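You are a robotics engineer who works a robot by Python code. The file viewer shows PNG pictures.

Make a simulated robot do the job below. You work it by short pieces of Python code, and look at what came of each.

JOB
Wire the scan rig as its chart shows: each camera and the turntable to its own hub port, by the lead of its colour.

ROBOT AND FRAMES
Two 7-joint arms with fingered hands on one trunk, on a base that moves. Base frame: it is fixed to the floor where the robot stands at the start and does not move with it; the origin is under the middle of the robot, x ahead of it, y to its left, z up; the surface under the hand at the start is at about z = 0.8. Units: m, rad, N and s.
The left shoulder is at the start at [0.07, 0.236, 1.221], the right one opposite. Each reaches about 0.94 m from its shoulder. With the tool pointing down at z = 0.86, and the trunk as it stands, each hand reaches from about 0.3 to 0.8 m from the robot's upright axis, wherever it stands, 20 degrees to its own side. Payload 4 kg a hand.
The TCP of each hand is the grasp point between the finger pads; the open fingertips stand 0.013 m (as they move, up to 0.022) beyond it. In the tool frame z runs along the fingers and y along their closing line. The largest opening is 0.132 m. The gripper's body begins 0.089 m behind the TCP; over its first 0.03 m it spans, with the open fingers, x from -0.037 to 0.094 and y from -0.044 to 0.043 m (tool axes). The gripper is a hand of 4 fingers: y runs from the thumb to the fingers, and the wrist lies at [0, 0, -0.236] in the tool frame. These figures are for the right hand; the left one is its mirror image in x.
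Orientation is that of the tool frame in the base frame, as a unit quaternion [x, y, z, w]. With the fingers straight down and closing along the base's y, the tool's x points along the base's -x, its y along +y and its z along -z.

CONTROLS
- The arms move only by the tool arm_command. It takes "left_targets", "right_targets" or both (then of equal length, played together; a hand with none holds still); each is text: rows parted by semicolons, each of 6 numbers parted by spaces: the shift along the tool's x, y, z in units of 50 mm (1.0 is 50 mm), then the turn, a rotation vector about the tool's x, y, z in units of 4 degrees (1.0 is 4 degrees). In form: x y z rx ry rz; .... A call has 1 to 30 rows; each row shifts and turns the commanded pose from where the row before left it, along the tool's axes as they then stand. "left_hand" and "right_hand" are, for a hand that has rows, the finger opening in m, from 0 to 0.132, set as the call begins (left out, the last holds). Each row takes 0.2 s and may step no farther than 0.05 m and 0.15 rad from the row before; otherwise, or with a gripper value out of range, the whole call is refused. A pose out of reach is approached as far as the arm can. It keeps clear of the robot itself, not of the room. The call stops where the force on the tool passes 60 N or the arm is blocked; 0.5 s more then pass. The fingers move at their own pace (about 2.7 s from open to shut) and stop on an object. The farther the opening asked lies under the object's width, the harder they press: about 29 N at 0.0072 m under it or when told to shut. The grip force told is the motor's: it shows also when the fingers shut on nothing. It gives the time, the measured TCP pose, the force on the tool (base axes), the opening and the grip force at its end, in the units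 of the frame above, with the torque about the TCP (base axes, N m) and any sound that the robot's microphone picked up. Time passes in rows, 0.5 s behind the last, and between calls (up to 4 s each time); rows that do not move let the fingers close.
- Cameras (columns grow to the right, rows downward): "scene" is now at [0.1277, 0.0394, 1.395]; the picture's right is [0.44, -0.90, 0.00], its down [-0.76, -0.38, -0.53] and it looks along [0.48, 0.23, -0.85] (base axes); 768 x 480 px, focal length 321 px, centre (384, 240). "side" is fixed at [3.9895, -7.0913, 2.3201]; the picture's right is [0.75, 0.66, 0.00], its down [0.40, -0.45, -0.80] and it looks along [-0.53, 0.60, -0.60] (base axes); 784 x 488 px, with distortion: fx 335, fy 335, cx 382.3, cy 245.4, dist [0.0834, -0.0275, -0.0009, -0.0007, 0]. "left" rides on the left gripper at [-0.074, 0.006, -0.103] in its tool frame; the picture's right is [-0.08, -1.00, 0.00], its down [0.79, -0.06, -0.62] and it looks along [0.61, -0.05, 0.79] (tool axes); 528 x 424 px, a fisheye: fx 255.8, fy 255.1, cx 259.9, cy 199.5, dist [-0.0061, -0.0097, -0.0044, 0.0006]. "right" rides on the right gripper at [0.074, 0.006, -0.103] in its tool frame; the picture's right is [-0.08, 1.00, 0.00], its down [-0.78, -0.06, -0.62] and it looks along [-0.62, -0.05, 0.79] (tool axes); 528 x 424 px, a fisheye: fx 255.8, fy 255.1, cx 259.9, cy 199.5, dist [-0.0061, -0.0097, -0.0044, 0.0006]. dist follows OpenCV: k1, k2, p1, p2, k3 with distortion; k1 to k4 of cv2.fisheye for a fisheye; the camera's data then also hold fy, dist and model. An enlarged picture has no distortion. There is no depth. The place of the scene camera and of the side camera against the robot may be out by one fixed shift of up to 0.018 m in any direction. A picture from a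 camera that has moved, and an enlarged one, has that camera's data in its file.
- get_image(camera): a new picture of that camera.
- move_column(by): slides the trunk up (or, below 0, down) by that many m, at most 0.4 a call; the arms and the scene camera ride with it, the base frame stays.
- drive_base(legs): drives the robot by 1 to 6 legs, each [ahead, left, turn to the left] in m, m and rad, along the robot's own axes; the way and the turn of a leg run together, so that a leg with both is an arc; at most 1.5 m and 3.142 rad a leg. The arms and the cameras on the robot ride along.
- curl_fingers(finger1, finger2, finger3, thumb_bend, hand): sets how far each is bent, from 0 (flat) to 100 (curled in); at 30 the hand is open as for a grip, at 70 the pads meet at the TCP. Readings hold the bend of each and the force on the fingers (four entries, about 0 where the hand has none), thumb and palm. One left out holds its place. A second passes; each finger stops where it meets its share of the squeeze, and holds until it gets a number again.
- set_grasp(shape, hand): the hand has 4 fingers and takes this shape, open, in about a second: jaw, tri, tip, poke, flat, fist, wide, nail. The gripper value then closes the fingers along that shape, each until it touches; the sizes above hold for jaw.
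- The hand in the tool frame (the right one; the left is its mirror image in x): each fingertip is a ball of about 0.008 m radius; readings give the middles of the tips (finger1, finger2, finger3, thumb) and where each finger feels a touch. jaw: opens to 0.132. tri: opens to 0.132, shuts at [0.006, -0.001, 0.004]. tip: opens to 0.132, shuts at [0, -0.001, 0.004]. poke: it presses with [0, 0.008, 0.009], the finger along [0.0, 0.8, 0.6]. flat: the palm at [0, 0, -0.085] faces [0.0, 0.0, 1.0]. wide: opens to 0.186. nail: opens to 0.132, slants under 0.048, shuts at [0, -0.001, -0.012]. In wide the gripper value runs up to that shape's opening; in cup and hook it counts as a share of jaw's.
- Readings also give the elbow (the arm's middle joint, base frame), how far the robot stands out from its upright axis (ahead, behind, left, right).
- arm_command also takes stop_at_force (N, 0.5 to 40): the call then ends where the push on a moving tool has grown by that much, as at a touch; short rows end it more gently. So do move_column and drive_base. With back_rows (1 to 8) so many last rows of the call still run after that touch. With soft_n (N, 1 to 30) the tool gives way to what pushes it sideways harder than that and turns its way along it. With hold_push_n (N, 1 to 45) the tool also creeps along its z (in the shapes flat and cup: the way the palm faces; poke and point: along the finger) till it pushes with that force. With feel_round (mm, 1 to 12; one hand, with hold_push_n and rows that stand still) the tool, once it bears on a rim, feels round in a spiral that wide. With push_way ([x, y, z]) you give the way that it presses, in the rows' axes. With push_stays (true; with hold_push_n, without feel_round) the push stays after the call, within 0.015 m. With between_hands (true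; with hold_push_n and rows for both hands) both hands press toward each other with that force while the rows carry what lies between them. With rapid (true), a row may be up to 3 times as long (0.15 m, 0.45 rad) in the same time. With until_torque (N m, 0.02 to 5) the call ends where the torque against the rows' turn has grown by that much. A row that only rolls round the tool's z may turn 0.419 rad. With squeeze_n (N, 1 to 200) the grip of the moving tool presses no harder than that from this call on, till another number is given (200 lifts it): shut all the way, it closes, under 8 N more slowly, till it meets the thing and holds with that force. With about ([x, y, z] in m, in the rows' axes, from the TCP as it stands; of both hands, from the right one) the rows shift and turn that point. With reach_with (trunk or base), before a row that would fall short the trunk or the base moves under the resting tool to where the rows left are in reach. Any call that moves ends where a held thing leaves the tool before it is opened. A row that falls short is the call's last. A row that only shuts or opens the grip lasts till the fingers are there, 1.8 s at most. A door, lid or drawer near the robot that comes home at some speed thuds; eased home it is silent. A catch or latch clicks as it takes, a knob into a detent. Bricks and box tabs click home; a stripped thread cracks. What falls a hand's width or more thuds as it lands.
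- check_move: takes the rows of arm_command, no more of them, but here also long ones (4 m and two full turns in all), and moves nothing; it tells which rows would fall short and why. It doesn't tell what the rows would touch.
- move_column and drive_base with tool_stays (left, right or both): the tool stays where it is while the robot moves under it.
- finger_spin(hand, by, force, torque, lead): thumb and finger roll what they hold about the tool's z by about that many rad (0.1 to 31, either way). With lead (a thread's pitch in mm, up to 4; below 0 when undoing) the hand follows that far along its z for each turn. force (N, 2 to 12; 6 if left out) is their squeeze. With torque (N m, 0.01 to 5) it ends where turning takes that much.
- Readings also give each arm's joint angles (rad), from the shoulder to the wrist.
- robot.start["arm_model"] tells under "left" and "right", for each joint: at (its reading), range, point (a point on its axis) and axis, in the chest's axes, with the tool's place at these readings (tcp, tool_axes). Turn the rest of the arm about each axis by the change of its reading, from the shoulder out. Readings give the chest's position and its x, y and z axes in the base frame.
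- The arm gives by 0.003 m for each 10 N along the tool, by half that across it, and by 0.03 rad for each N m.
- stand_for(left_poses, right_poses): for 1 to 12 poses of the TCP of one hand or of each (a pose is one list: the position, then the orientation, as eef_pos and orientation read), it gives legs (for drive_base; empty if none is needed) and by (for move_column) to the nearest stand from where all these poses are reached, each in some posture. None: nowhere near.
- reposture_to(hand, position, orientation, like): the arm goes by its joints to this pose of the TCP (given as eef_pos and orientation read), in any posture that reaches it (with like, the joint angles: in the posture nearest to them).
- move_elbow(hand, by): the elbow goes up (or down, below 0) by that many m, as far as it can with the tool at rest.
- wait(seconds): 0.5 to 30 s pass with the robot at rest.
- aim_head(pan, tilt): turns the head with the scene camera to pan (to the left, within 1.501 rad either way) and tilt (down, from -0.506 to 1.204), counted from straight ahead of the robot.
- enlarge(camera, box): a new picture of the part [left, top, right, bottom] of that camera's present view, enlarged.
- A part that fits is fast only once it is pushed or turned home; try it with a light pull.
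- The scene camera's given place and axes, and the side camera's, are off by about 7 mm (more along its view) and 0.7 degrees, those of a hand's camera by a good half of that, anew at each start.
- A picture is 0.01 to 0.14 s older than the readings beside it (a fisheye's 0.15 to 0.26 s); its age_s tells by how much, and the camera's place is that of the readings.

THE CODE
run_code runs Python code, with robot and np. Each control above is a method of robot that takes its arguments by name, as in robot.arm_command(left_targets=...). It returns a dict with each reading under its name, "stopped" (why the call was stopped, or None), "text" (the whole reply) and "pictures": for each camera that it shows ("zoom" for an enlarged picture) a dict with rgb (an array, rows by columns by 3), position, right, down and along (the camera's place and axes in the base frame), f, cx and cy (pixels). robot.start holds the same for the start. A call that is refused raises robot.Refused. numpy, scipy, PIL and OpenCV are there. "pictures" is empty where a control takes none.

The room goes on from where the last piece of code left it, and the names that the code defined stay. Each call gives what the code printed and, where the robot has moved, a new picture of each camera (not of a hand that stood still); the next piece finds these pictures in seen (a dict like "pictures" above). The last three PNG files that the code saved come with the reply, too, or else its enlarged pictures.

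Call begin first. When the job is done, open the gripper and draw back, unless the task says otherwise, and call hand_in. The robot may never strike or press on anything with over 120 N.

Request:
begin()

```text
The code runs in /workdir/runs/start0.
time: 0.0
left_eef_pos: [0.3124, 0.4848, 1.1184]
left_orientation: [0.0, 1.0, -0.001, -0.001]
left_wrist_force: [-0.1, 0.9, 0.8]
left_wrist_torque: [-0.02, 0.02, 0.0]
left_width: 0.1319
left_gripper_force: 0.0
left_shape: jaw
left_bend: [30.0, 30.0, 30.0, 30.0]
left_finger forces: [0.0, 0.0, 0.0, 0.1, 0.0, 0.0]
left_fingertips: [[-0.0234, 0.0743, 0.005], [0.0, 0.0744, 0.0048], [0.0239, 0.0741, 0.0052], [-0.0005, -0.0758, 0.004]]
left_joint angles: [0.391, 2.258, -0.187, 2.154, -1.414, 0.67, -2.709]
left_elbow: [0.0149, 0.5097, 1.4317]
right_eef_pos: [0.406, 0.0579, 1.1204]
right_orientation: [0.0, 1.0, -0.001, -0.001]
right_wrist_force: [0.3, 0.6, 0.4]
right_wrist_torque: [-0.01, 0.0, 0.01]
right_width: 0.1318
right_gripper_force: 0.1
right_shape: jaw
right_bend: [30.0, 30.0, 30.0, 30.0]
right_finger forces: [0.0, 0.1, 0.0, 0.0, 0.1, 0.0]
right_fingertips: [[0.0233, 0.074, 0.0051], [0.0004, 0.0735, 0.0054], [-0.0232, 0.0742, 0.0055], [-0.0002, -0.0748, 0.0035]]
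right_joint angles: [2.293, 0.08, -1.698, 1.777, -1.34, 0.688, 1.731]
right_elbow: [0.3339, -0.2327, 1.448]
trunk travel left (down, up): [-0.7, 0.24]
robot x, y, heading: [0.0036, -0.0015, 0.004]
stands out: [0.456, 0.288, 0.592, 0.302]
chest position: [0.003, 0.0016, 1.2212]
chest axes: [[1.0, 0.0, -0.0023], [0.0, 1.0, -0.0019], [0.0023, 0.0019, 1.0]]
head pan, tilt: [0.459, 1.009]
at 0 s; pictures: scene, right, left, side
```

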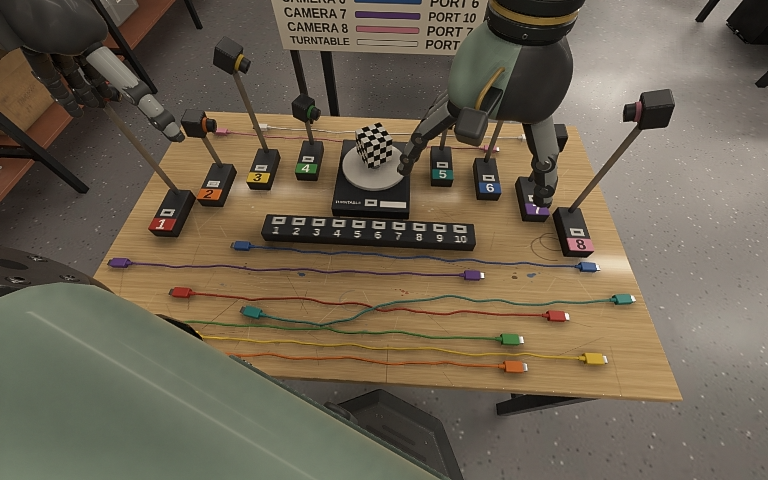

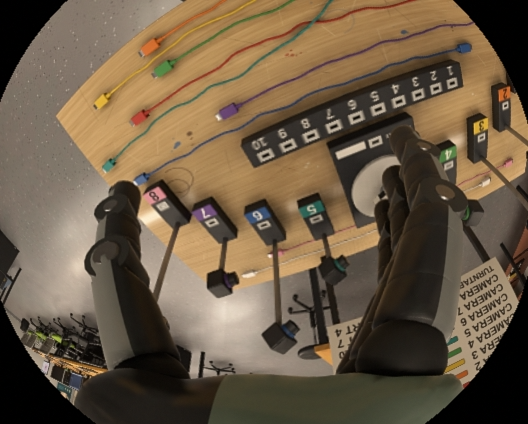

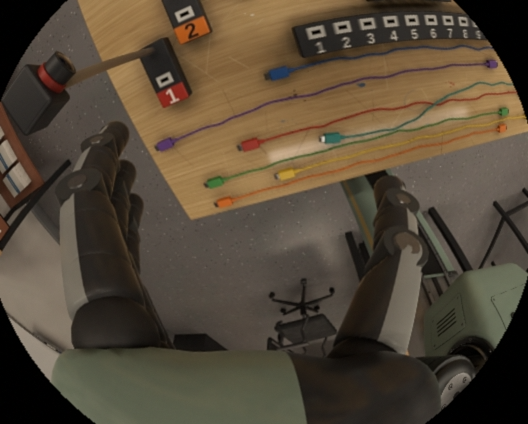

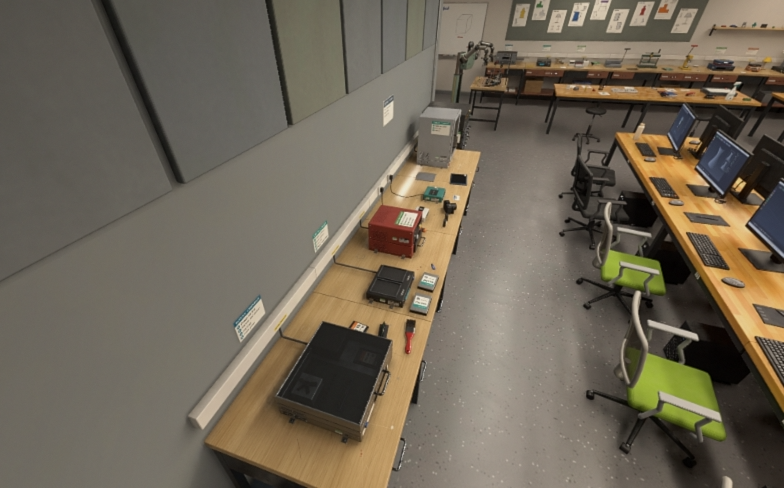

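```python
import time, os
print(os.getcwd())
print(robot.start.keys())
for k,v in robot.start['pictures'].items():
    print(k, {a:(b if a!='rgb' else b.shape) for a,b in v.items()})
print(robot.start['arm_model'])
r=robot.enlarge(camera='scene', box=[240,180,500,340])
r=robot.enlarge(camera='scene', box=[130,80,390,242])
r=robot.enlarge(camera='scene', box=[400,90,660,252])
print(r['text'])
```

```text
/workdir/runs/start0
dict_keys(['stopped', 'text', 'time', 'left_eef_pos', 'left_orientation', 'left_wrist_force', 'left_wrist_torque', 'left_width', 'left_gripper_force', 'left_shape', 'left_bend', 'left_finger forces', 'left_fingertips', 'left_joint angles', 'left_elbow', 'right_eef_pos', 'right_orientation', 'right_wrist_force', 'right_wrist_torque', 'right_width', 'right_gripper_force', 'right_shape', 'right_bend', 'right_finger forces', 'right_fingertips', 'right_joint angles', 'right_elbow', 'trunk travel left (down, up)', 'robot x, y, heading', 'stands out', 'chest position', 'chest axes', 'head pan, tilt', 'pictures', 'arm_model'])
scene {'position': array([0.1277, 0.0394, 1.395 ]), 'right': array([ 4.425e-01, -8.968e-01,  7.000e-04]), 'down': array([-0.7602, -0.3755, -0.5302]), 'along': array([ 0.4758,  0.2341, -0.8478]), 'f': 321.3, 'cx': 384.0, 'cy': 240.0, 'age_s': 0.097, 'rgb': (480, 768, 3)}
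right {'position': array([0.3316, 0.0643, 1.2248]), 'right': array([ 0.0793,  0.9969, -0.0012]), 'down': array([ 0.7844, -0.0617,  0.6172]), 'along': array([ 0.6151, -0.0498, -0.7869]), 'f': 255.8, 'cx': 259.9, 'cy': 199.5, 'fy': 255.1, 'dist': array([-0.0061, -0.0097, -0.0044,  0.0006]), 'model': 'fisheye', 'age_s': 0.184, 'rgb': (424, 528, 3)}
left {'position': array([0.3882, 0.4926, 1.2206]), 'right': array([ 7.76e-02, -9.97e-01,  8.00e-04]), 'down': array([-0.7845, -0.0605,  0.6173]), 'along': array([-0.6154, -0.0486, -0.7867]), 'f': 255.8, 'cx': 259.9, 'cy': 199.5, 'fy': 255.1, 'dist': array([-0.0061, -0.0097, -0.0044,  0.0006]), 'model': 'fisheye', 'age_s': 0.203, 'rgb': (424, 528, 3)}
side {'position': array([ 3.9895, -7.0913,  2.3201]), 'right': array([0.7484, 0.6632, 0.    ]), 'down': array([ 0.3957, -0.4466, -0.8025]), 'along': array([-0.5322,  0.6006, -0.5967]), 'f': 335.0, 'cx': 382.3, 'cy': 245.4, 'fy': 335.0, 'dist': array([ 0.0834, -0.0275, -0.0009, -0.0007,  0.    ]), 'model': 'radial', 'age_s': 0.085, 'rgb': (488, 784, 3)}
{'left': {'at': [0.39095, 2.25811, -0.18762, 2.15304, -1.41441, 0.6709, -2.70927], 'range': [[-1.15192, 2.96706], [-0.40143, 2.56563], [-2.56563, 2.56563], [0.03491, 2.51327], [-1.46608, 1.46608], [-2.00713, 2.00713], [-3.00197, 3.00197]], 'point': [[0.0672, 0.16, 0.0007], [0.0672, 0.2332, 0.0009], [0.0419, 0.3136, 0.0621], [0.013, 0.505, 0.2126], [0.286, 0.4359, 0.1987], [0.3067, 0.4804, 0.1374], [0.3068, 0.4805, 0.0824]], 'axis': [[0.0, -1.0, -0.0019], [0.9237, -0.0007, 0.3831], [0.2431, -0.7718, -0.5875], [0.1187, 0.6248, -0.7717], [-0.3264, -0.7095, -0.6246], [-0.9078, 0.4193, -0.0019], [-0.0033, -0.0026, 1.0]], 'slides': [False, False, False, False, False, False, False], 'tcp': [0.3074, 0.481, -0.099], 'tool_axes': [[-1.0, 0.0004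, -0.0033], [0.0004, 1.0, 0.0026], [0.0033, 0.0026, -1.0]]}, 'right': {'at': [2.29266, 0.07976, -1.69768, 1.7764, -1.34041, 0.68801, 1.73172], 'range': [[-1.15192, 2.96706], [-0.40143, 2.56563], [-2.56563, 2.56563], [0.03491, 2.51327], [-1.46608, 1.46608], [-2.00713, 2.00713], [-3.00197, 3.00197]], 'point': [[0.0672, -0.1646, 0.0001], [0.0672, -0.2378, 0.0], [0.1451, -0.2463, 0.0688], [0.3311, -0.2349, 0.228], [0.3515, 0.0448, 0.1992], [0.4009, 0.0529, 0.1387], [0.4011, 0.053, 0.0837]], 'axis': [[0.0, -1.0, -0.0019], [0.6625, 0.0014, -0.7491], [0.7467, -0.081, 0.6602], [-0.6496, 0.1247, 0.75], [0.7602, 0.1227, 0.638], [-0.1604, 0.9871, 0.0014], [0.0036, 0.002, -1.0]], 'slides': [False, False, False, False, False, False, False], 'tcp': [0.4018, 0.0534, -0.0976], 'tool_axes': [[-1.0, -0.0001, -0.0036], [-0.0001, 1.0, 0.002], [0.0036, 0.002, -1.0]]}}
2.95 times; it has an f, cx and cy of its own
at 0 s; pictures: 002_zoom.png, 003_zoom.png, 004_zoom.png
```

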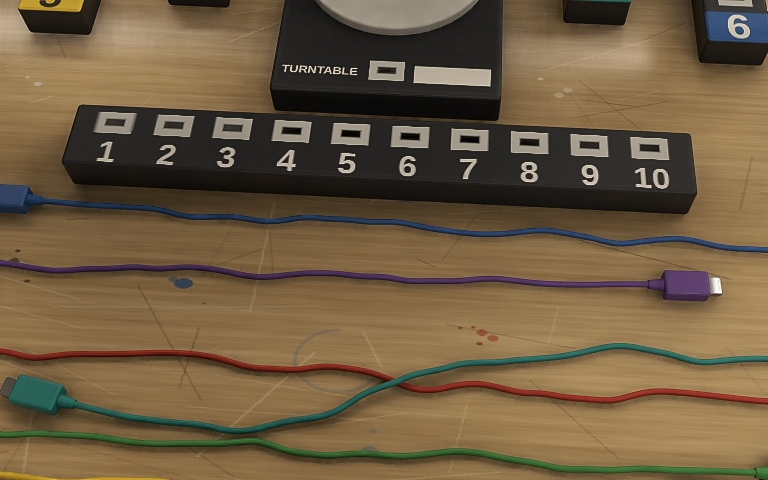

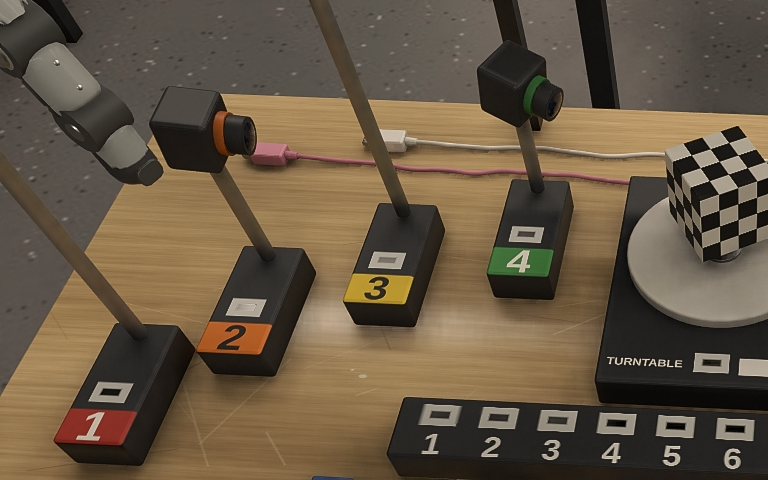

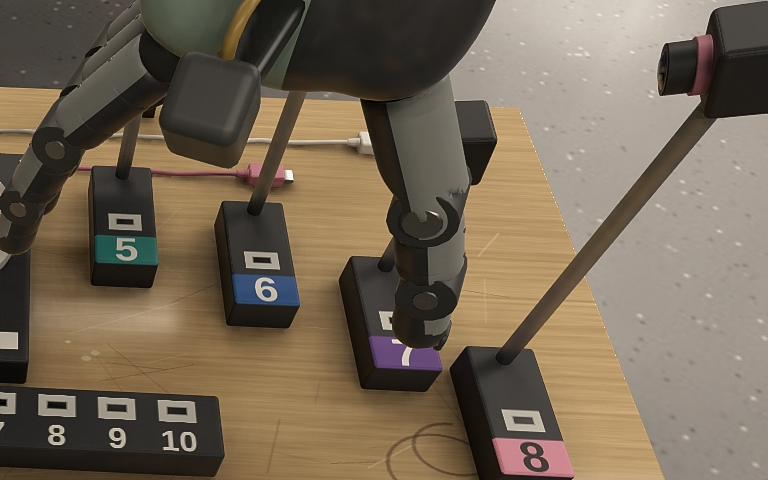

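```python
import cv2, json
from PIL import Image
r=robot.aim_head(pan=0.55,tilt=0.40)
print(r['text'])
```

```text
time: 1.4
left_eef_pos: [0.3126, 0.4849, 1.1184]
left_orientation: [0.0, 1.0, -0.001, -0.001]
left_wrist_force: [-0.3, -0.6, -0.6]
left_wrist_torque: [0.02, -0.04, 0.0]
left_width: 0.1319
left_gripper_force: 0.0
left_shape: jaw
left_bend: [30.0, 30.0, 30.0, 30.0]
left_finger forces: [0.0, 0.0, 0.0, 0.1, 0.0, 0.0]
left_fingertips: [[-0.0234, 0.0743, 0.005], [0.0, 0.0744, 0.0048], [0.0239, 0.0741, 0.0052], [-0.0005, -0.0758, 0.004]]
left_joint angles: [0.389, 2.258, -0.187, 2.152, -1.414, 0.672, -2.71]
left_elbow: [0.0164, 0.5077, 1.4309]
right_eef_pos: [0.4061, 0.058, 1.1199]
right_orientation: [0.0, 1.0, -0.002, -0.001]
right_wrist_force: [1.0, -0.1, -0.2]
right_wrist_torque: [-0.04, -0.02, 0.02]
right_width: 0.1318
right_gripper_force: 0.1
right_shape: jaw
right_bend: [30.0, 30.0, 30.0, 30.0]
right_finger forces: [0.0, 0.1, 0.0, 0.0, 0.0, 0.1]
right_fingertips: [[0.0233, 0.074, 0.0051], [0.0004, 0.0735, 0.0054], [-0.0232, 0.0742, 0.0055], [-0.0002, -0.0748, 0.0035]]
right_joint angles: [2.292, 0.079, -1.698, 1.775, -1.34, 0.689, 1.731]
right_elbow: [0.3373, -0.2319, 1.4496]
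trunk travel left (down, up): [-0.7, 0.24]
robot x, y, heading: [0.0036, -0.0015, 0.004]
stands out: [0.456, 0.288, 0.592, 0.302]
chest position: [0.003, 0.0016, 1.2212]
chest axes: [[1.0, 0.0, -0.0023], [0.0, 1.0, -0.0019], [0.0023, 0.0019, 1.0]]
head pan, tilt: [0.55, 0.4]
at 1 s; pictures: scene, side
```

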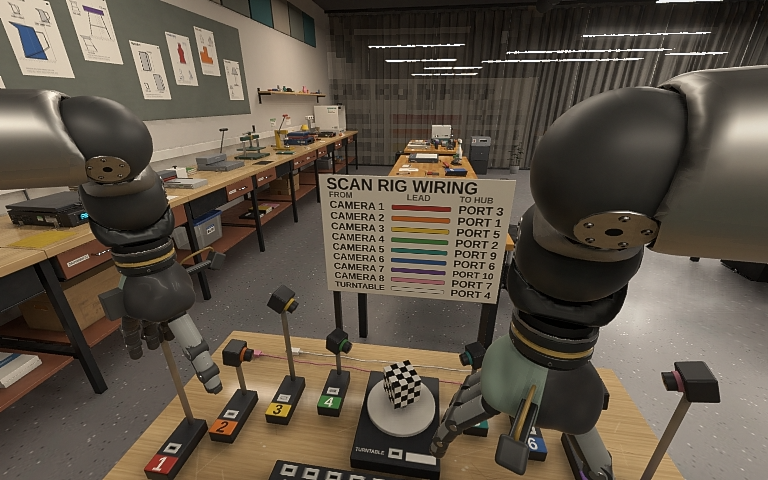

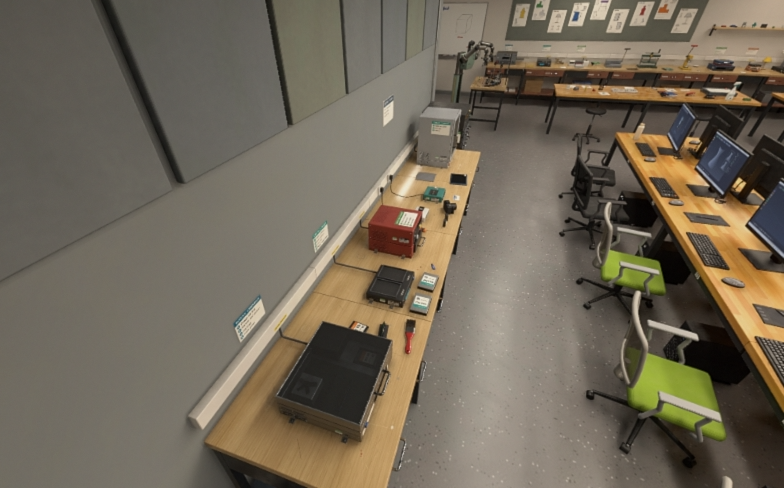

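```python
r=robot.enlarge(camera='scene', box=[300,165,540,315])
r=robot.enlarge(camera='side', box=[430,20,560,140])
```

```text
at 1 s; pictures: 007_zoom.png, 008_zoom.png
```

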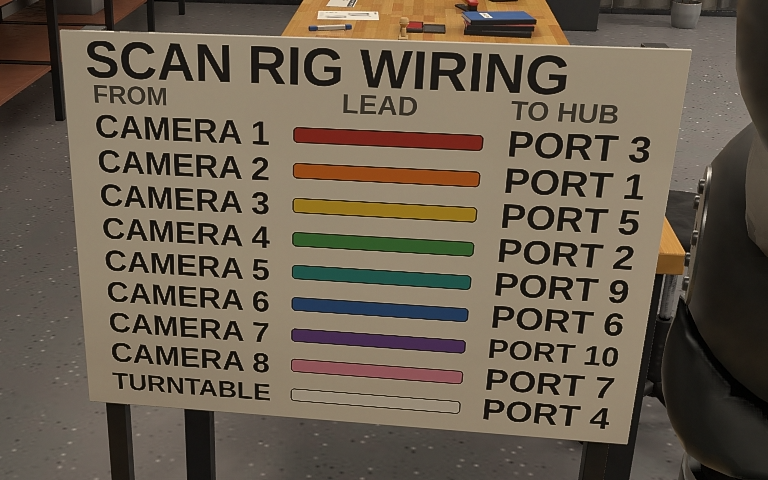

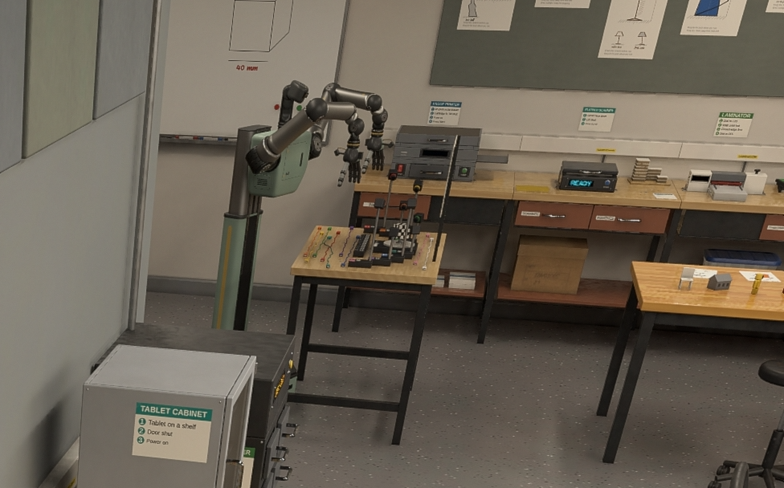

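```python
lib = r'''
import numpy as np, cv2, json, pickle
from PIL import Image
from scipy.spatial.transform import Rotation as Rot
from scipy.optimize import least_squares
np.set_printoptions(precision=4, suppress=True, linewidth=160)
def unit(v):
    v=np.array(v,float); return v/np.linalg.norm(v)
def camR(p):
    M=np.column_stack([p['right'],p['down'],p['along']]).astype(float)
    U,_,Vt=np.linalg.svd(M); return U@Vt
def ray_cam(p,u,v):
    fx=p['f']; fy=p.get('fy',fx)
    x=(u-p['cx'])/fx; y=(v-p['cy'])/fy
    if p.get('model')=='fisheye':
        k=p['dist']; rd=np.hypot(x,y); th=rd
        for _ in range(20):
            th=rd/(1+k[0]*th**2+k[1]*th**4+k[2]*th**6+k[3]*th**8)
        s=np.sin(th)/max(rd,1e-9)
        return np.array([x*s,y*s,np.cos(th)])
    return unit([x,y,1])
def ray(p,u,v):
    return np.array(p['position'],float), camR(p)@ray_cam(p,u,v)
def proj_cam(p,X):
    X=np.atleast_2d(X); fx=p['f']; fy=p.get('fy',fx)
    if p.get('model')=='fisheye':
        k=p['dist']; r=np.hypot(X[:,0],X[:,1]); th=np.arctan2(r,X[:,2])
        rd=th*(1+k[0]*th**2+k[1]*th**4+k[2]*th**6+k[3]*th**8); s=rd/np.maximum(r,1e-9)
        return np.column_stack([p['cx']+fx*X[:,0]*s,p['cy']+fy*X[:,1]*s])
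    return np.column_stack([p['cx']+fx*X[:,0]/X[:,2],p['cy']+fy*X[:,1]/X[:,2]])
def proj(p,X):
    X=np.atleast_2d(np.array(X,float))
    return proj_cam(p,(X-np.array(p['position']))@camR(p))
def onz(p,u,v,z):
    o,d=ray(p,u,v); return o+d*(z-o[2])/d[2]
def tri(rays):
    A=np.zeros((3,3)); b=np.zeros(3)
    for o,d in rays:
        M=np.eye(3)-np.outer(d,d); A+=M; b+=M@o
    X=np.linalg.solve(A,b)
    return X,[float(np.linalg.norm(np.cross(X-o,d))) for o,d in rays]
def save(name,img):
    Image.fromarray(np.ascontiguousarray(img)).save(name if name.endswith('.png') else name+'.png')
'''
open('lib.py','w').write(lib); exec(lib)
S0=robot.start['pictures']
# triangulate a few things
for nm,a,b,c in [('port1',(279,221.5),(452,81),(317,34)),('port10',(460,230),(266,155),None),('cam1 sock',(168,212.5),None,(163,77)),('cam6 sock',(488.5,178.5),(265,224),None),('blue L',(241,245),(464,47),(278,73))]:
    rs=[ray(S0['scene'],*a)]
    if b: rs.append(ray(S0['right'],*b))
    if c: rs.append(ray(S0['left'],*c))
    print(nm,*tri(rs))
for nm,uv in dict(tFR=(682,401),tBR=(577,126),tBL=(182,111),tF=(240,370),tL=(100,270)).items():
    print(nm,onz(S0['scene'],*uv,0.8))
```

```text
port1 [0.3907 0.4128 0.8315] [0.006640898580514446, 0.003046611383906221, 0.003898280192511166]
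port10 [0.5476 0.0601 0.8188] [0.002758097474359914, 0.002758097474359964]
cam1 sock [0.3057 0.6449 0.8279] [0.0091707065789258, 0.009170706578925944]
cam6 sock [0.6595 0.0483 0.8783] [0.001687938138217924, 0.0016879381382178967]
blue L [0.3163 0.4621 0.8064] [0.009194513672827408, 0.003920494405225078, 0.0057605634570419475]
tFR [ 0.3978 -0.3807  0.8   ]
tBR [ 1.0404 -0.1153  0.8   ]
tBL [0.5985 0.9277 0.8   ]
tF [0.1108 0.3104 0.8   ]
tL [0.1368 0.6965 0.8   ]
at 1 s; pictures: none, as the robot has not moved
```

```python
r=robot.aim_head(pan=0.30,tilt=1.1)
sc=robot.get_image(camera='scene')['pictures']['scene']
save('a',sc['rgb'])
```

```text
at 3 s; pictures: scene, side, a.png
```

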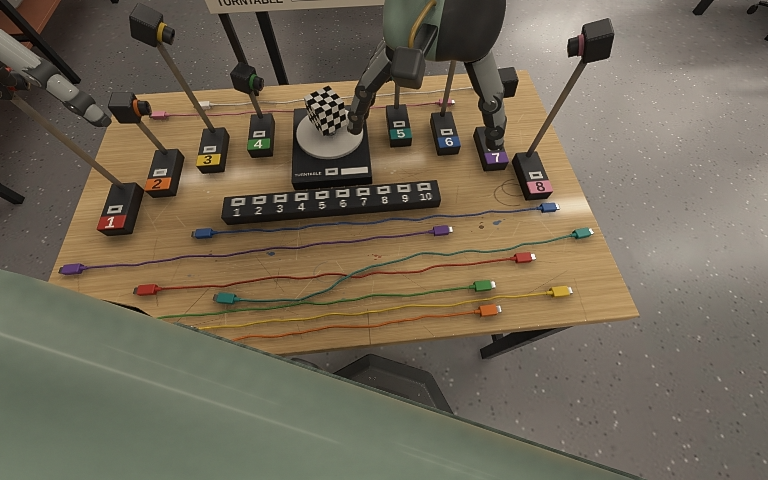

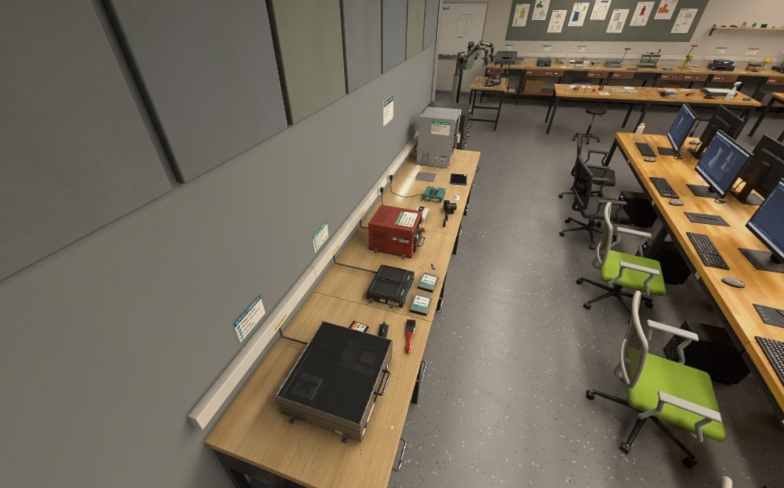

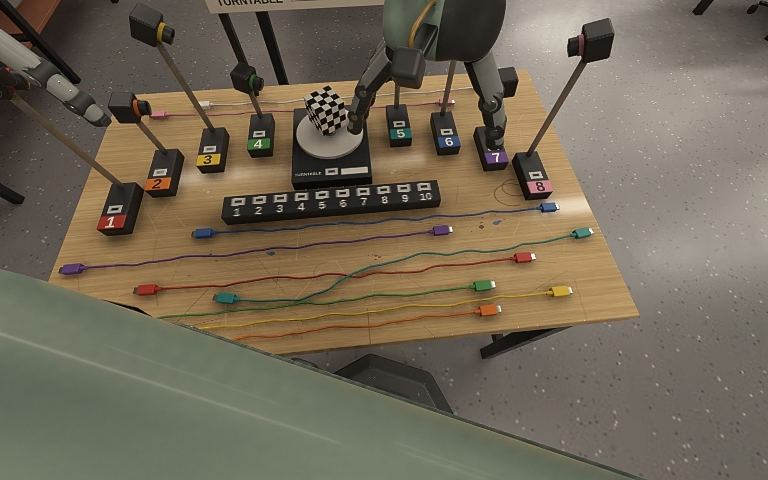

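```python
z1=robot.enlarge(camera='scene', box=[455,265,583,345])['pictures']['zoom']
z2=robot.enlarge(camera='scene', box=[300,150,428,230])['pictures']['zoom']
print({a:b for a,b in z1.items() if a!='rgb'})
z3=robot.enlarge(camera='right', box=[200,80,320,176])['pictures']['zoom']
print({a:b for a,b in z3.items() if a!='rgb'})
A=onz(sc,238,202,0.83);B=onz(sc,424,187,0.83)
print(A,B,np.linalg.norm(A-B)/9,np.degrees(np.arctan2(*( (A-B)[[1,0]])))-90)
```

```text
{'position': array([0.1249, 0.0248, 1.3879]), 'right': array([ 0.296 , -0.9552,  0.0011]), 'down': array([-0.8518, -0.2645, -0.4521]), 'along': array([ 0.4322,  0.1329, -0.892 ]), 'f': 1927.8, 'cx': -426.0, 'cy': -150.0, 'age_s': 0.083}
{'position': array([0.3318, 0.0645, 1.2245]), 'right': array([ 0.0793,  0.9969, -0.0022]), 'down': array([ 0.785 , -0.0611,  0.6165]), 'along': array([ 0.6144, -0.0506, -0.7874]), 'f': 1017.4, 'cx': 263.6, 'cy': 574.1, 'age_s': 0.204}
[0.3898 0.4226 0.83  ] [0.541  0.0641 0.83  ] 0.0432271967596945 22.86673992966034
at 3 s; pictures: 012_zoom.png, 013_zoom.png, 014_zoom.png
```

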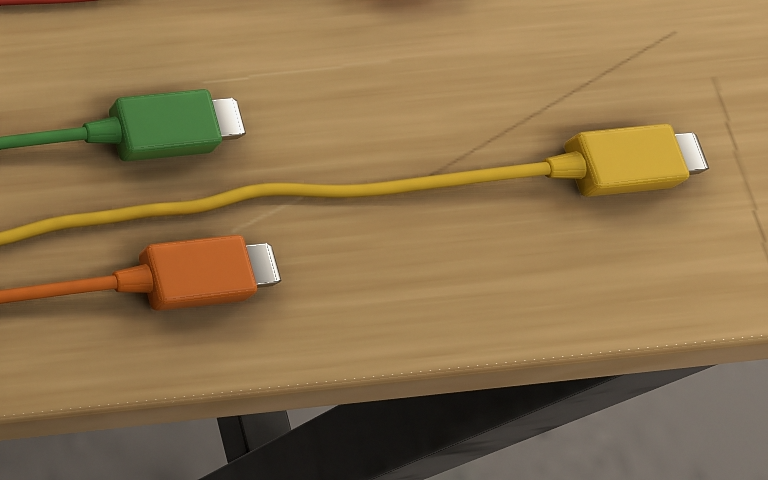

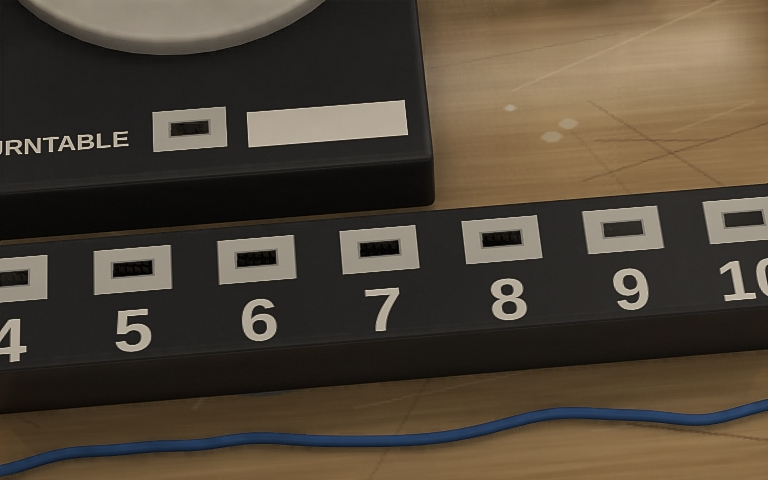

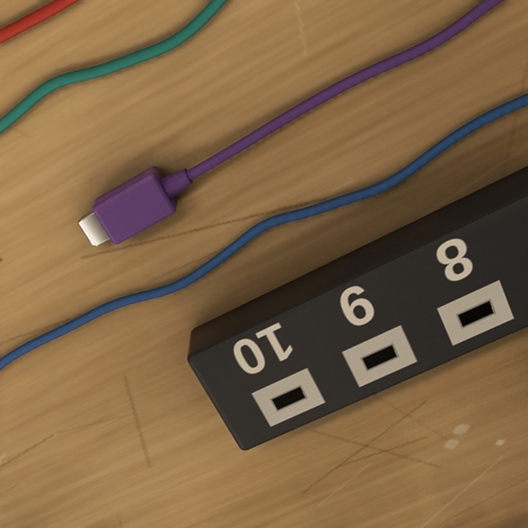

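```python
th=np.radians(22.9)
RT=Rot.from_euler('z',th).as_matrix()
toT=lambda X: np.array(X)@RT
fromT=lambda X: np.array(X)@RT.T
P=[onz(z1,*uv,0.812) for uv in [(146,246),(243,236),(257,290),(161,300)]]
print('orange top',[np.linalg.norm(P[i]-P[(i+1)%4]) for i in range(4)])
P=[onz(z1,*uv,0.808) for uv in [(247,245),(271,243),(280,281),(256,285)]]
print('tongue',[np.linalg.norm(P[i]-P[(i+1)%4]) for i in range(4)])
P=[onz(z2,*uv,0.83) for uv in [(217,241),(295,235),(297,278),(219,284)]]
print('bezel',[np.linalg.norm(P[i]-P[(i+1)%4]) for i in range(4)])
P=[onz(z3,*uv,0.83) for uv in [(342,350),(401,326),(416,362),(358,386)]]
print('bezel',[np.linalg.norm(P[i]-P[(i+1)%4]) for i in range(4)])
print('pitch',np.linalg.norm(onz(z3,288,398,.83)-onz(z3,476,313,.83))/2)
for nm,(u,v,z) in dict(p1=(238,202,.83),p10=(424,187,.83),c1=(115,210,.83),c2=(161,174,.83),c3=(210,150,.83),c4=(259,135,.83),tt=(332,172,.83),c5=(399,124,.83),c6=(447,133,.83),c8=(536,176,.83),
   blueL=(204,233,.81),blueR=(549,207,.81),purL=(72,269,.81),purR=(441,230,.81),redL=(147,289,.81),redR=(523,257,.81),tealL=(227,298,.81),tealR=(582,233,.81),grR=(483,285,.81),yeR=(559,291,.81),orR=(489,310,.81),
   pinkL=(160,114,.81),pinkR=(447,102,.81),whL=(206,104,.81),tFR=(639,316,.8),tBR=(525,71,.8),tBL=(118,98,.8),tL=(50,277,.8)).items():
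    print(nm,toT(onz(sc,u,v,z)))
for nm,a,b in [('h1',None,None),('h2',(126,107),(197,123)),('h3',(149,24),(228,55)),('h4',(244,76),(303,106)),('h8',(598,40),(656,108))]:
    if a: 
        print(nm, toT(tri([ray(sc,*a),ray(S0['scene'],*b)])[0]))
```

```text
orange top [np.float64(0.03008970455074459), np.float64(0.016584247737960363), np.float64(0.02940945580240422), np.float64(0.01658524230425248)]
tongue [np.float64(0.007465918837983667), np.float64(0.011729510429472652), np.float64(0.007570254380368726), np.float64(0.012324323684653965)]
bezel [np.float64(0.027454245764482885), np.float64(0.01832891246840219), np.float64(0.027121304224223267), np.float64(0.01829736770588317)]
bezel [np.float64(0.02619242414607728), np.float64(0.01797242185342042), np.float64(0.026431729034002413), np.float64(0.018438307939532387)]
pitch 0.042935653527455805
p1 [0.5235 0.2376 0.83  ]
p10 [ 0.5233 -0.1514  0.83  ]
c1 [0.5284 0.4853 0.83  ]
c2 [0.6136 0.4115 0.83  ]
c3 [0.6725 0.3155 0.83  ]
c4 [0.7079 0.2085 0.83  ]
tt [0.5826 0.042  0.83  ]
c5 [ 0.7109 -0.1206  0.83  ]
c6 [ 0.6712 -0.2291  0.83  ]
c8 [ 0.5283 -0.3975  0.83  ]
blueL [0.4682 0.308  0.81  ]
blueR [ 0.4599 -0.4127  0.81  ]
purL [0.413  0.5488 0.81  ]
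purR [ 0.4275 -0.1739  0.81  ]
redL [0.3575 0.3959 0.81  ]
redR [ 0.352  -0.3235  0.81  ]
tealL [0.3252 0.245  0.81  ]
tealR [ 0.3923 -0.4591  0.81  ]
grR [ 0.3032 -0.2315  0.81  ]
yeR [ 0.2777 -0.3701  0.81  ]
orR [ 0.2555 -0.2311  0.81  ]
pinkL [0.825  0.4699 0.81  ]
pinkR [ 0.7971 -0.2566  0.81  ]
whL [0.8503 0.3603 0.81  ]
tFR [ 0.2197 -0.5057  0.8   ]
tBR [ 0.9101 -0.5012  0.8   ]
tBL [0.9086 0.6013 0.8   ]
tL [0.4049 0.5955 0.8   ]
h2 [0.577  0.3353 1.0324]
h3 [0.711  0.3027 1.0784]
h4 [0.7389 0.1976 0.9577]
h8 [ 0.5871 -0.4026  1.0866]
at 3 s; pictures: none, as the robot has not moved
```

```python
def show(r,h):
    print(h,r[h+'_shape'],'w',r[h+'_width'],'bend',r[h+'_bend'],'tips',r[h+'_fingertips'],'ff',r[h+'_finger forces'],'gf',r[h+'_gripper_force'])
r=robot.aim_head(pan=0.2,tilt=0.8)
for s in ['tri','nail','tip']:
    r=robot.set_grasp(shape=s,hand='right'); show(r,'right')
    for w in [0.04,0.018]:
        r=robot.arm_command(right_targets='0 0 0 0 0 0;'*8+'0 0 0 0 0 0',right_hand=w); show(r,'right')
print(r['text'])
```

```text
right tri w 0.1319 bend [30.0, 30.0, 6.0, 29.0] tips [[0.0233, 0.074, 0.0051], [0.0004, 0.0735, 0.0054], [-0.0221, 0.0967, -0.007], [0.0003, -0.0764, 0.0037]] ff [0.1, 0.0, 0.1, 0.0, 0.0, 0.0] gf 0.0
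right tri w 0.0394 bend [58.0, 58.0, 1.0, 58.0] tips [[0.0228, 0.0281, 0.0047], [-0.0007, 0.0281, 0.0049], [-0.0223, 0.1025, -0.0119], [0.0002, -0.0289, 0.0035]] ff [0.1, 0.1, 0.1, 0.1, 0.1, 0.1] gf 0.1
right tri w 0.0169 bend [65.0, 65.0, 3.0, 65.0] tips [[0.0228, 0.0153, 0.0053], [0.0003, 0.0163, 0.0052], [-0.0227, 0.0986, -0.009], [0.0002, -0.018, 0.0038]] ff [0.0, 0.1, 0.1, 0.1, 0.0, 0.0] gf 0.0
right nail w 0.1316 bend [10.0, 31.0, 1.0, 33.0] tips [[0.0232, 0.0937, -0.0047], [0.0, 0.0719, 0.006], [-0.0229, 0.102, -0.0126], [0.0002, -0.0715, 0.0048]] ff [0.0, 0.1, 0.0, 0.0, 0.0, 0.0] gf 0.1
right nail w 0.0398 bend [4.0, 62.0, 2.0, 43.0] tips [[0.0225, 0.0969, -0.0079], [-0.0008, 0.0278, -0.011], [-0.0226, 0.1011, -0.0104], [0.0001, -0.0295, -0.0124]] ff [0.0, 0.0, 0.0, 0.0, 0.1, 0.0] gf 0.1
right nail w 0.0174 bend [1.0, 71.0, 2.0, 54.0] tips [[0.0228, 0.1033, -0.0118], [0.0002, 0.0157, -0.0104], [-0.0232, 0.1001, -0.0096], [0.0003, -0.0189, -0.0135]] ff [0.0, 0.0, 0.0, 0.0, 0.1, 0.0] gf 0.1
right tip w 0.1309 bend [1.0, 32.0, 2.0, 31.0] tips [[0.0228, 0.1033, -0.0118], [0.0002, 0.071, 0.006], [-0.0232, 0.1001, -0.0096], [-0.0003, -0.0735, 0.0052]] ff [0.0, 0.0, 0.0, 0.0, 0.0, 0.0] gf 0.1
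right tip w 0.0402 bend [2.0, 58.0, 4.0, 58.0] tips [[0.0233, 0.1024, -0.0118], [-0.0001, 0.027, 0.005], [-0.0239, 0.0993, -0.0089], [0.0001, -0.0299, 0.0044]] ff [0.0, 0.0, 0.0, 0.0, 0.0, 0.0] gf 0.0
right tip w 0.0177 bend [2.0, 65.0, 4.0, 65.0] tips [[0.0236, 0.1003, -0.0096], [0.0004, 0.0172, 0.0056], [-0.0237, 0.0986, -0.0082], [-0.0003, -0.0172, 0.0045]] ff [0.1, 0.1, 0.0, 0.0, 0.0, 0.0] gf 0.0
time: 27.9
left_eef_pos: [0.3126, 0.4849, 1.1184]
left_orientation: [0.0, 1.0, -0.001, -0.001]
left_wrist_force: [0.1, 0.2, -0.3]
left_mean force: [0.15, -0.01, 0.1]
left_wrist_torque: [0.03, 0.01, 0.03]
left_width: 0.1319
left_gripper_force: 0.1
left_shape: jaw
left_bend: [30.0, 30.0, 30.0, 30.0]
left_finger forces: [0.0, 0.0, 0.0, 0.0, 0.0, 0.0]
left_fingertips: [[-0.0234, 0.0743, 0.005], [0.0, 0.0744, 0.0048], [0.0239, 0.0741, 0.0052], [-0.0005, -0.0758, 0.004]]
left_joint angles: [0.389, 2.258, -0.187, 2.152, -1.414, 0.672, -2.71]
left_elbow: [0.0164, 0.5077, 1.4309]
right_eef_pos: [0.4056, 0.0569, 1.1213]
right_orientation: [0.0, 1.0, -0.002, -0.001]
right_wrist_force: [-0.4, -0.1, -0.8]
right_mean force: [0.19, 0.08, 0.01]
right_wrist_torque: [-0.04, 0.0, 0.0]
right_width: 0.0177
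right_gripper_force: 0.0
right_shape: tip
right_bend: [2.0, 65.0, 4.0, 65.0]
right_finger forces: [0.1, 0.1, 0.0, 0.0, 0.0, 0.0]
right_fingertips: [[0.0236, 0.1003, -0.0096], [0.0004, 0.0172, 0.0056], [-0.0237, 0.0986, -0.0082], [-0.0003, -0.0172, 0.0045]]
right_joint angles: [2.293, 0.084, -1.695, 1.78, -1.342, 0.691, 1.733]
right_elbow: [0.3361, -0.2335, 1.4508]
right joints allow a turn about the tool's z of: [1.222, -5.236]
trunk travel left (down, up): [-0.7, 0.24]
robot x, y, heading: [0.0036, -0.0015, 0.004]
stands out: [0.455, 0.288, 0.592, 0.302]
chest position: [0.003, 0.0016, 1.2212]
chest axes: [[1.0, 0.0, -0.0023], [0.0, 1.0, -0.0019], [0.0023, 0.0019, 1.0]]
head pan, tilt: [0.202, 0.801]
at 28 s; pictures: scene, right, side
```

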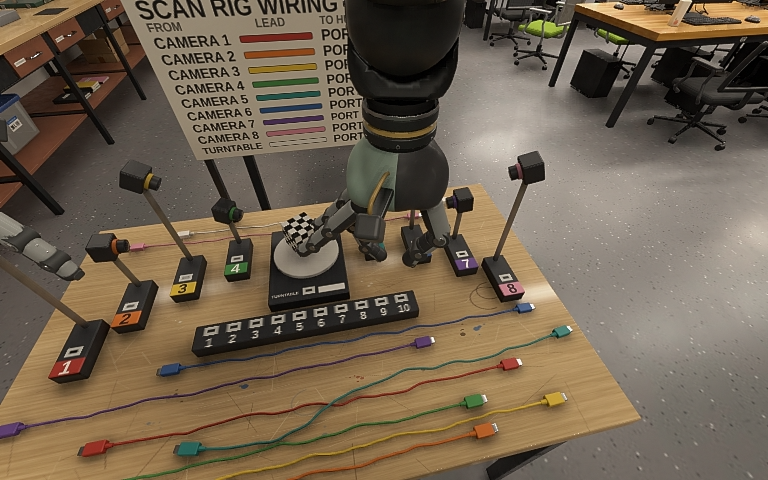

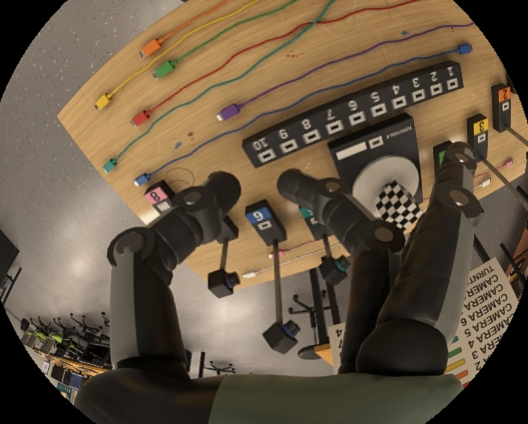

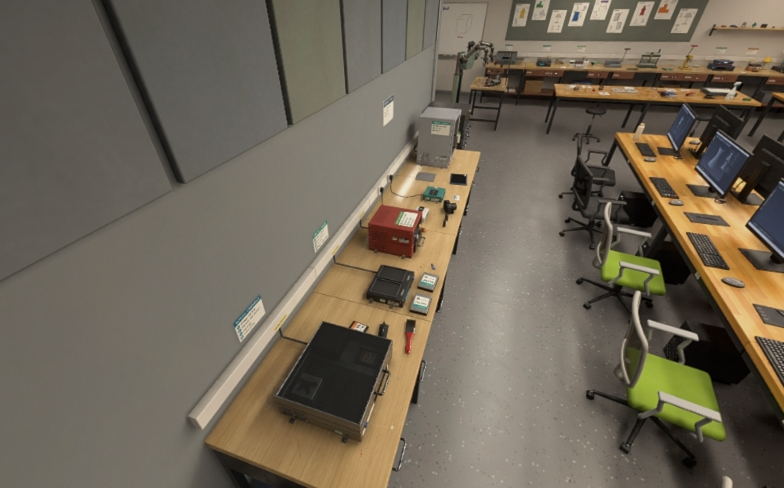

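```python
def pose(r,h):
    return np.array(r[h+'_eef_pos']), Rot.from_quat(r[h+'_orientation']).as_matrix()
z=robot.enlarge(camera='right', box=[80,140,440,400])['pictures']['zoom']
p,R=pose(r,'right')
def on_tool_x(pic,u,v,x,p,R):
    o,d=ray(pic,u,v); o=(o-p)@R; d=d@R
    return o+d*(x-o[0])/d[0]
pic=seen['right']
for nm,uv,x in [('thumb tip',(223,188),0),('th j1',(198,196),0.009),('th j2',(128,243),0.010),('f tip',(294,186),0),('f j1',(340,188),0.009),('f j2',(385,235),0.01)]:
    print(nm,on_tool_x(pic,*uv,x,p,R))
```

```text
thumb tip [ 0.     -0.0176  0.0005]
th j1 [ 0.009  -0.0253 -0.0172]
th j2 [ 0.01   -0.0486 -0.0457]
f tip [ 0.      0.018  -0.0017]
f j1 [ 0.009   0.0363 -0.0177]
f j2 [ 0.01    0.0457 -0.048 ]
at 28 s; pictures: 026_zoom.png
```

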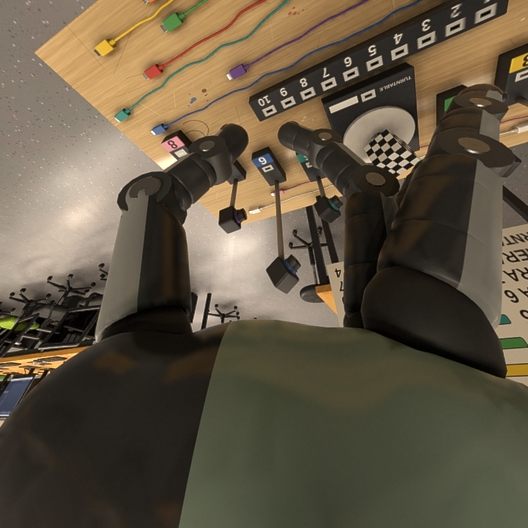

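```python
robot.aim_head(pan=-1.5,tilt=1.0); a=robot.get_image(camera='scene')['pictures']['scene']['rgb']
robot.aim_head(pan=1.5,tilt=1.0); b=robot.get_image(camera='scene')['pictures']['scene']['rgb']
c=robot.enlarge(camera='left', box=[130,170,430,410])['pictures']['zoom']['rgb']
save('a',a); save('c',c)
```

```text
at 33 s; pictures: scene, side, a.png, c.png
```

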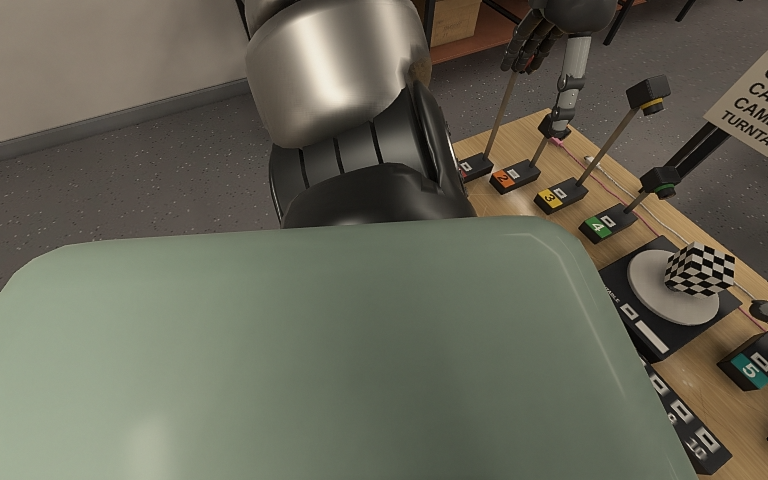

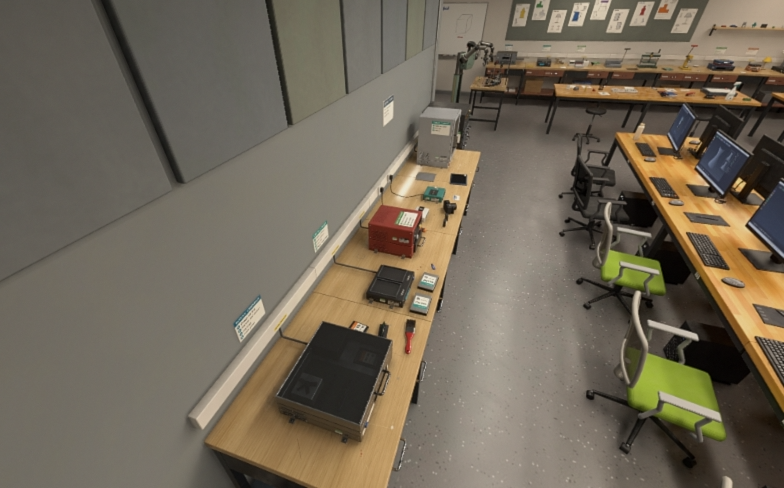

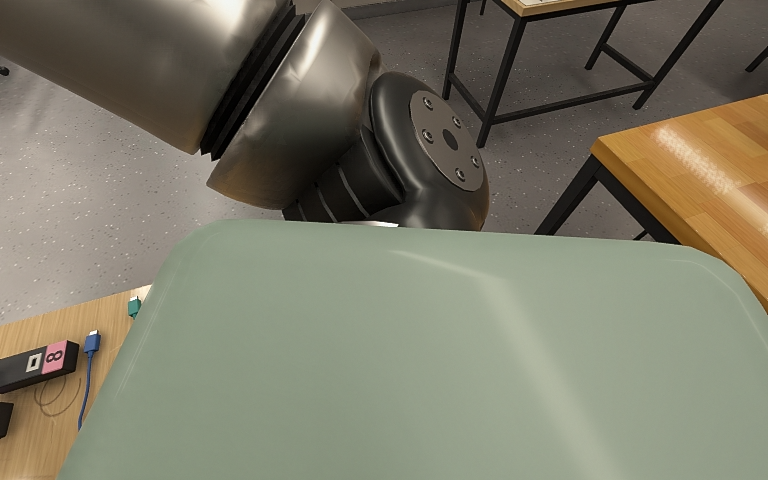

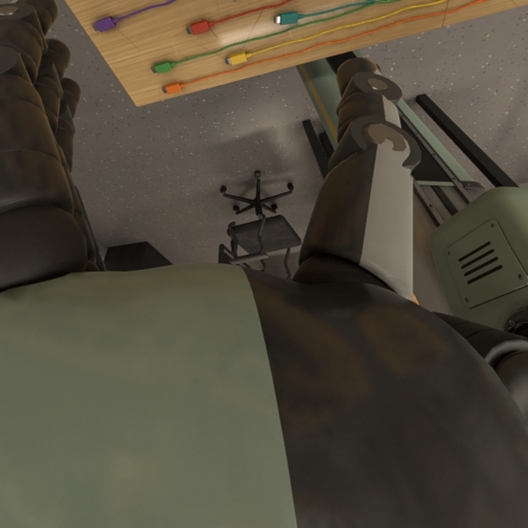

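```python
lib2 = r'''
th=np.radians(22.9)
RT=Rot.from_euler('z',th).as_matrix()
toT=lambda X: np.array(X,float)@RT
fromT=lambda X: np.array(X,float)@RT.T
ST={}
def upd(r):
    if 'left_eef_pos' in r: ST['r']=r
    if r.get('stopped'): print('STOPPED:',r['stopped'])
    for l in r['text'].split('\n'):
        k=l.split(':')[0]
        if not (k.startswith(('left_','right_','time','trunk travel','robot x','stands out','chest','head pan','at ')) or 'joints allow' in k): print('  >',l)
    return r
def pose(r,h):
    return np.array(r[h+'_eef_pos']), Rot.from_quat(r[h+'_orientation']).as_matrix()
def poseT(h,r=None):
    p,R=pose(r or ST['r'],h); return toT(p), RT.T@R
def baseT():
    x,y,a=ST['r']['robot x, y, heading']; p=toT([x,y,0]); return np.array([p[0],p[1],a-th])
def drive_to(X,Y,a=0.0,**k):
    b=baseT(); d=np.array([X-b[0],Y-b[1]]); da=a-b[2]
    c,s=np.cos(b[2]),np.sin(b[2]); d=np.array([c*d[0]+s*d[1],-s*d[0]+c*d[1]])
    if abs(da)>1e-3:
        M=np.array([[np.sin(da),np.cos(da)-1],[1-np.cos(da),np.sin(da)]])/da
        d=np.linalg.solve(M,d)
    r=upd(robot.drive_base(legs=[[float(d[0]),float(d[1]),float(da)]],**k)); return r
def rows_between(p0,R0,p1,R1,step=0.03,rstep=0.12,n=None):
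    rv=Rot.from_matrix(R0.T@R1).as_rotvec()
    if n is None: n=int(max(1,np.ceil(np.linalg.norm(p1-p0)/step-1e-9),np.ceil(np.linalg.norm(rv)/rstep-1e-9)))
    rows=[]; Rk=R0.copy(); dR=Rot.from_rotvec(rv/n).as_matrix()
    for i in range(n):
        rows.append(np.r_[Rk.T@(p1-p0)/n/0.05, rv/n/np.radians(4)]); Rk=Rk@dR
    return rows
def txt(rows): return '; '.join(' '.join('%.5f'%x for x in r) for r in rows)
def path_rows(h,wps,step=0.03,rstep=0.12):
    p,R=poseT(h); rows=[]
    for p1,R1 in wps:
        p1=p if p1 is None else np.array(p1,float); R1=R if R1 is None else R1
        rows+=rows_between(p,R,p1,R1,step,rstep); p,R=p1,R1
    return rows
def run_rows(h,rows,w=None,**k):
    for i in range(0,len(rows),30):
        a={h+'_targets':txt(rows[i:i+30])}
        if w is not None and i==0: a[h+'_hand']=float(w)
        r=upd(robot.arm_command(**a,**k))
        if r['stopped']: break
    return r
def move(h,p=None,R=None,step=0.03,rstep=0.12,w=None,still=0,**k):
    return run_rows(h,path_rows(h,[(p,R)],step,rstep)+[np.zeros(6)]*still,w,**k)
def movep(h,wps,step=0.03,rstep=0.12,w=None,still=0,**k):
    return run_rows(h,path_rows(h,wps,step,rstep)+[np.zeros(6)]*still,w,**k)
def grip(h,w,n=1,**k):
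    return run_rows(h,[np.zeros(6)]*n,w,**k)
def st(h):
    r=ST['r']; p,R=poseT(h)
    print(h,'p',p,'z',R[:,2],'y',R[:,1],'w',r[h+'_width'],'gf',r[h+'_gripper_force'],'F',toT(r.get(h+'_mean force',r[h+'_wrist_force'])).round(1),'q',r[h+'_joint angles'],'elb',toT(r[h+'_elbow']).round(2))
def picT(p):
    q=dict(p)
    for k in ['position','right','down','along']: q[k]=toT(p[k])
    return q
def snap(c):
    r=robot.get_image(camera=c); return picT(r['pictures'][c])
def zoom(c,box):
    r=robot.enlarge(camera=c,box=[int(round(b)) for b in box]); return picT(r['pictures']['zoom'])
def Rx(d): return Rot.from_euler('x',d,degrees=True).as_matrix()
def Ry(d): return Rot.from_euler('y',d,degrees=True).as_matrix()
def Rz(d): return Rot.from_euler('z',d,degrees=True).as_matrix()
def Rtool(h,yaw=0,tilt=0):
    # yaw 0: hand camera toward the robot; tilt>0: fingers point away from the camera side (insert), <0 toward it (pick)
    R0=np.diag([-1.,1,-1]) if h=='right' else np.diag([1.,-1,-1])
    return Rz(yaw)@Ry(-tilt)@R0
'''
open('lib2.py','w').write(lib2); exec(lib2)
upd(robot.aim_head(pan=0,tilt=0.9))
upd(robot.move_column(by=0.12))
drive_to(-0.12,0.04,0)
print(baseT()); st('left'); st('right')
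```

```text
[-0.124   0.0461 -0.0057]
left p [0.1919 0.5274 1.239 ] z [-0.0024 -0.0016 -1.    ] y [ 0.0053  1.     -0.0016] w 0.1319 gf 0.1 F [-0.2 -0.4  0.2] q [0.391, 2.258, -0.188, 2.154, -1.414, 0.672, -2.709] elb [-0.1   0.55  1.55]
right p [0.284  0.098  1.2413] z [-0.0008 -0.0039 -1.    ] y [ 0.0053  1.     -0.0039] w 0.0177 gf 0.1 F [-0.3  0.   0.1] q [2.292, 0.084, -1.693, 1.782, -1.346, 0.688, 1.733] elb [ 0.21 -0.19  1.57]
at 39 s; pictures: scene, right, left, side
```

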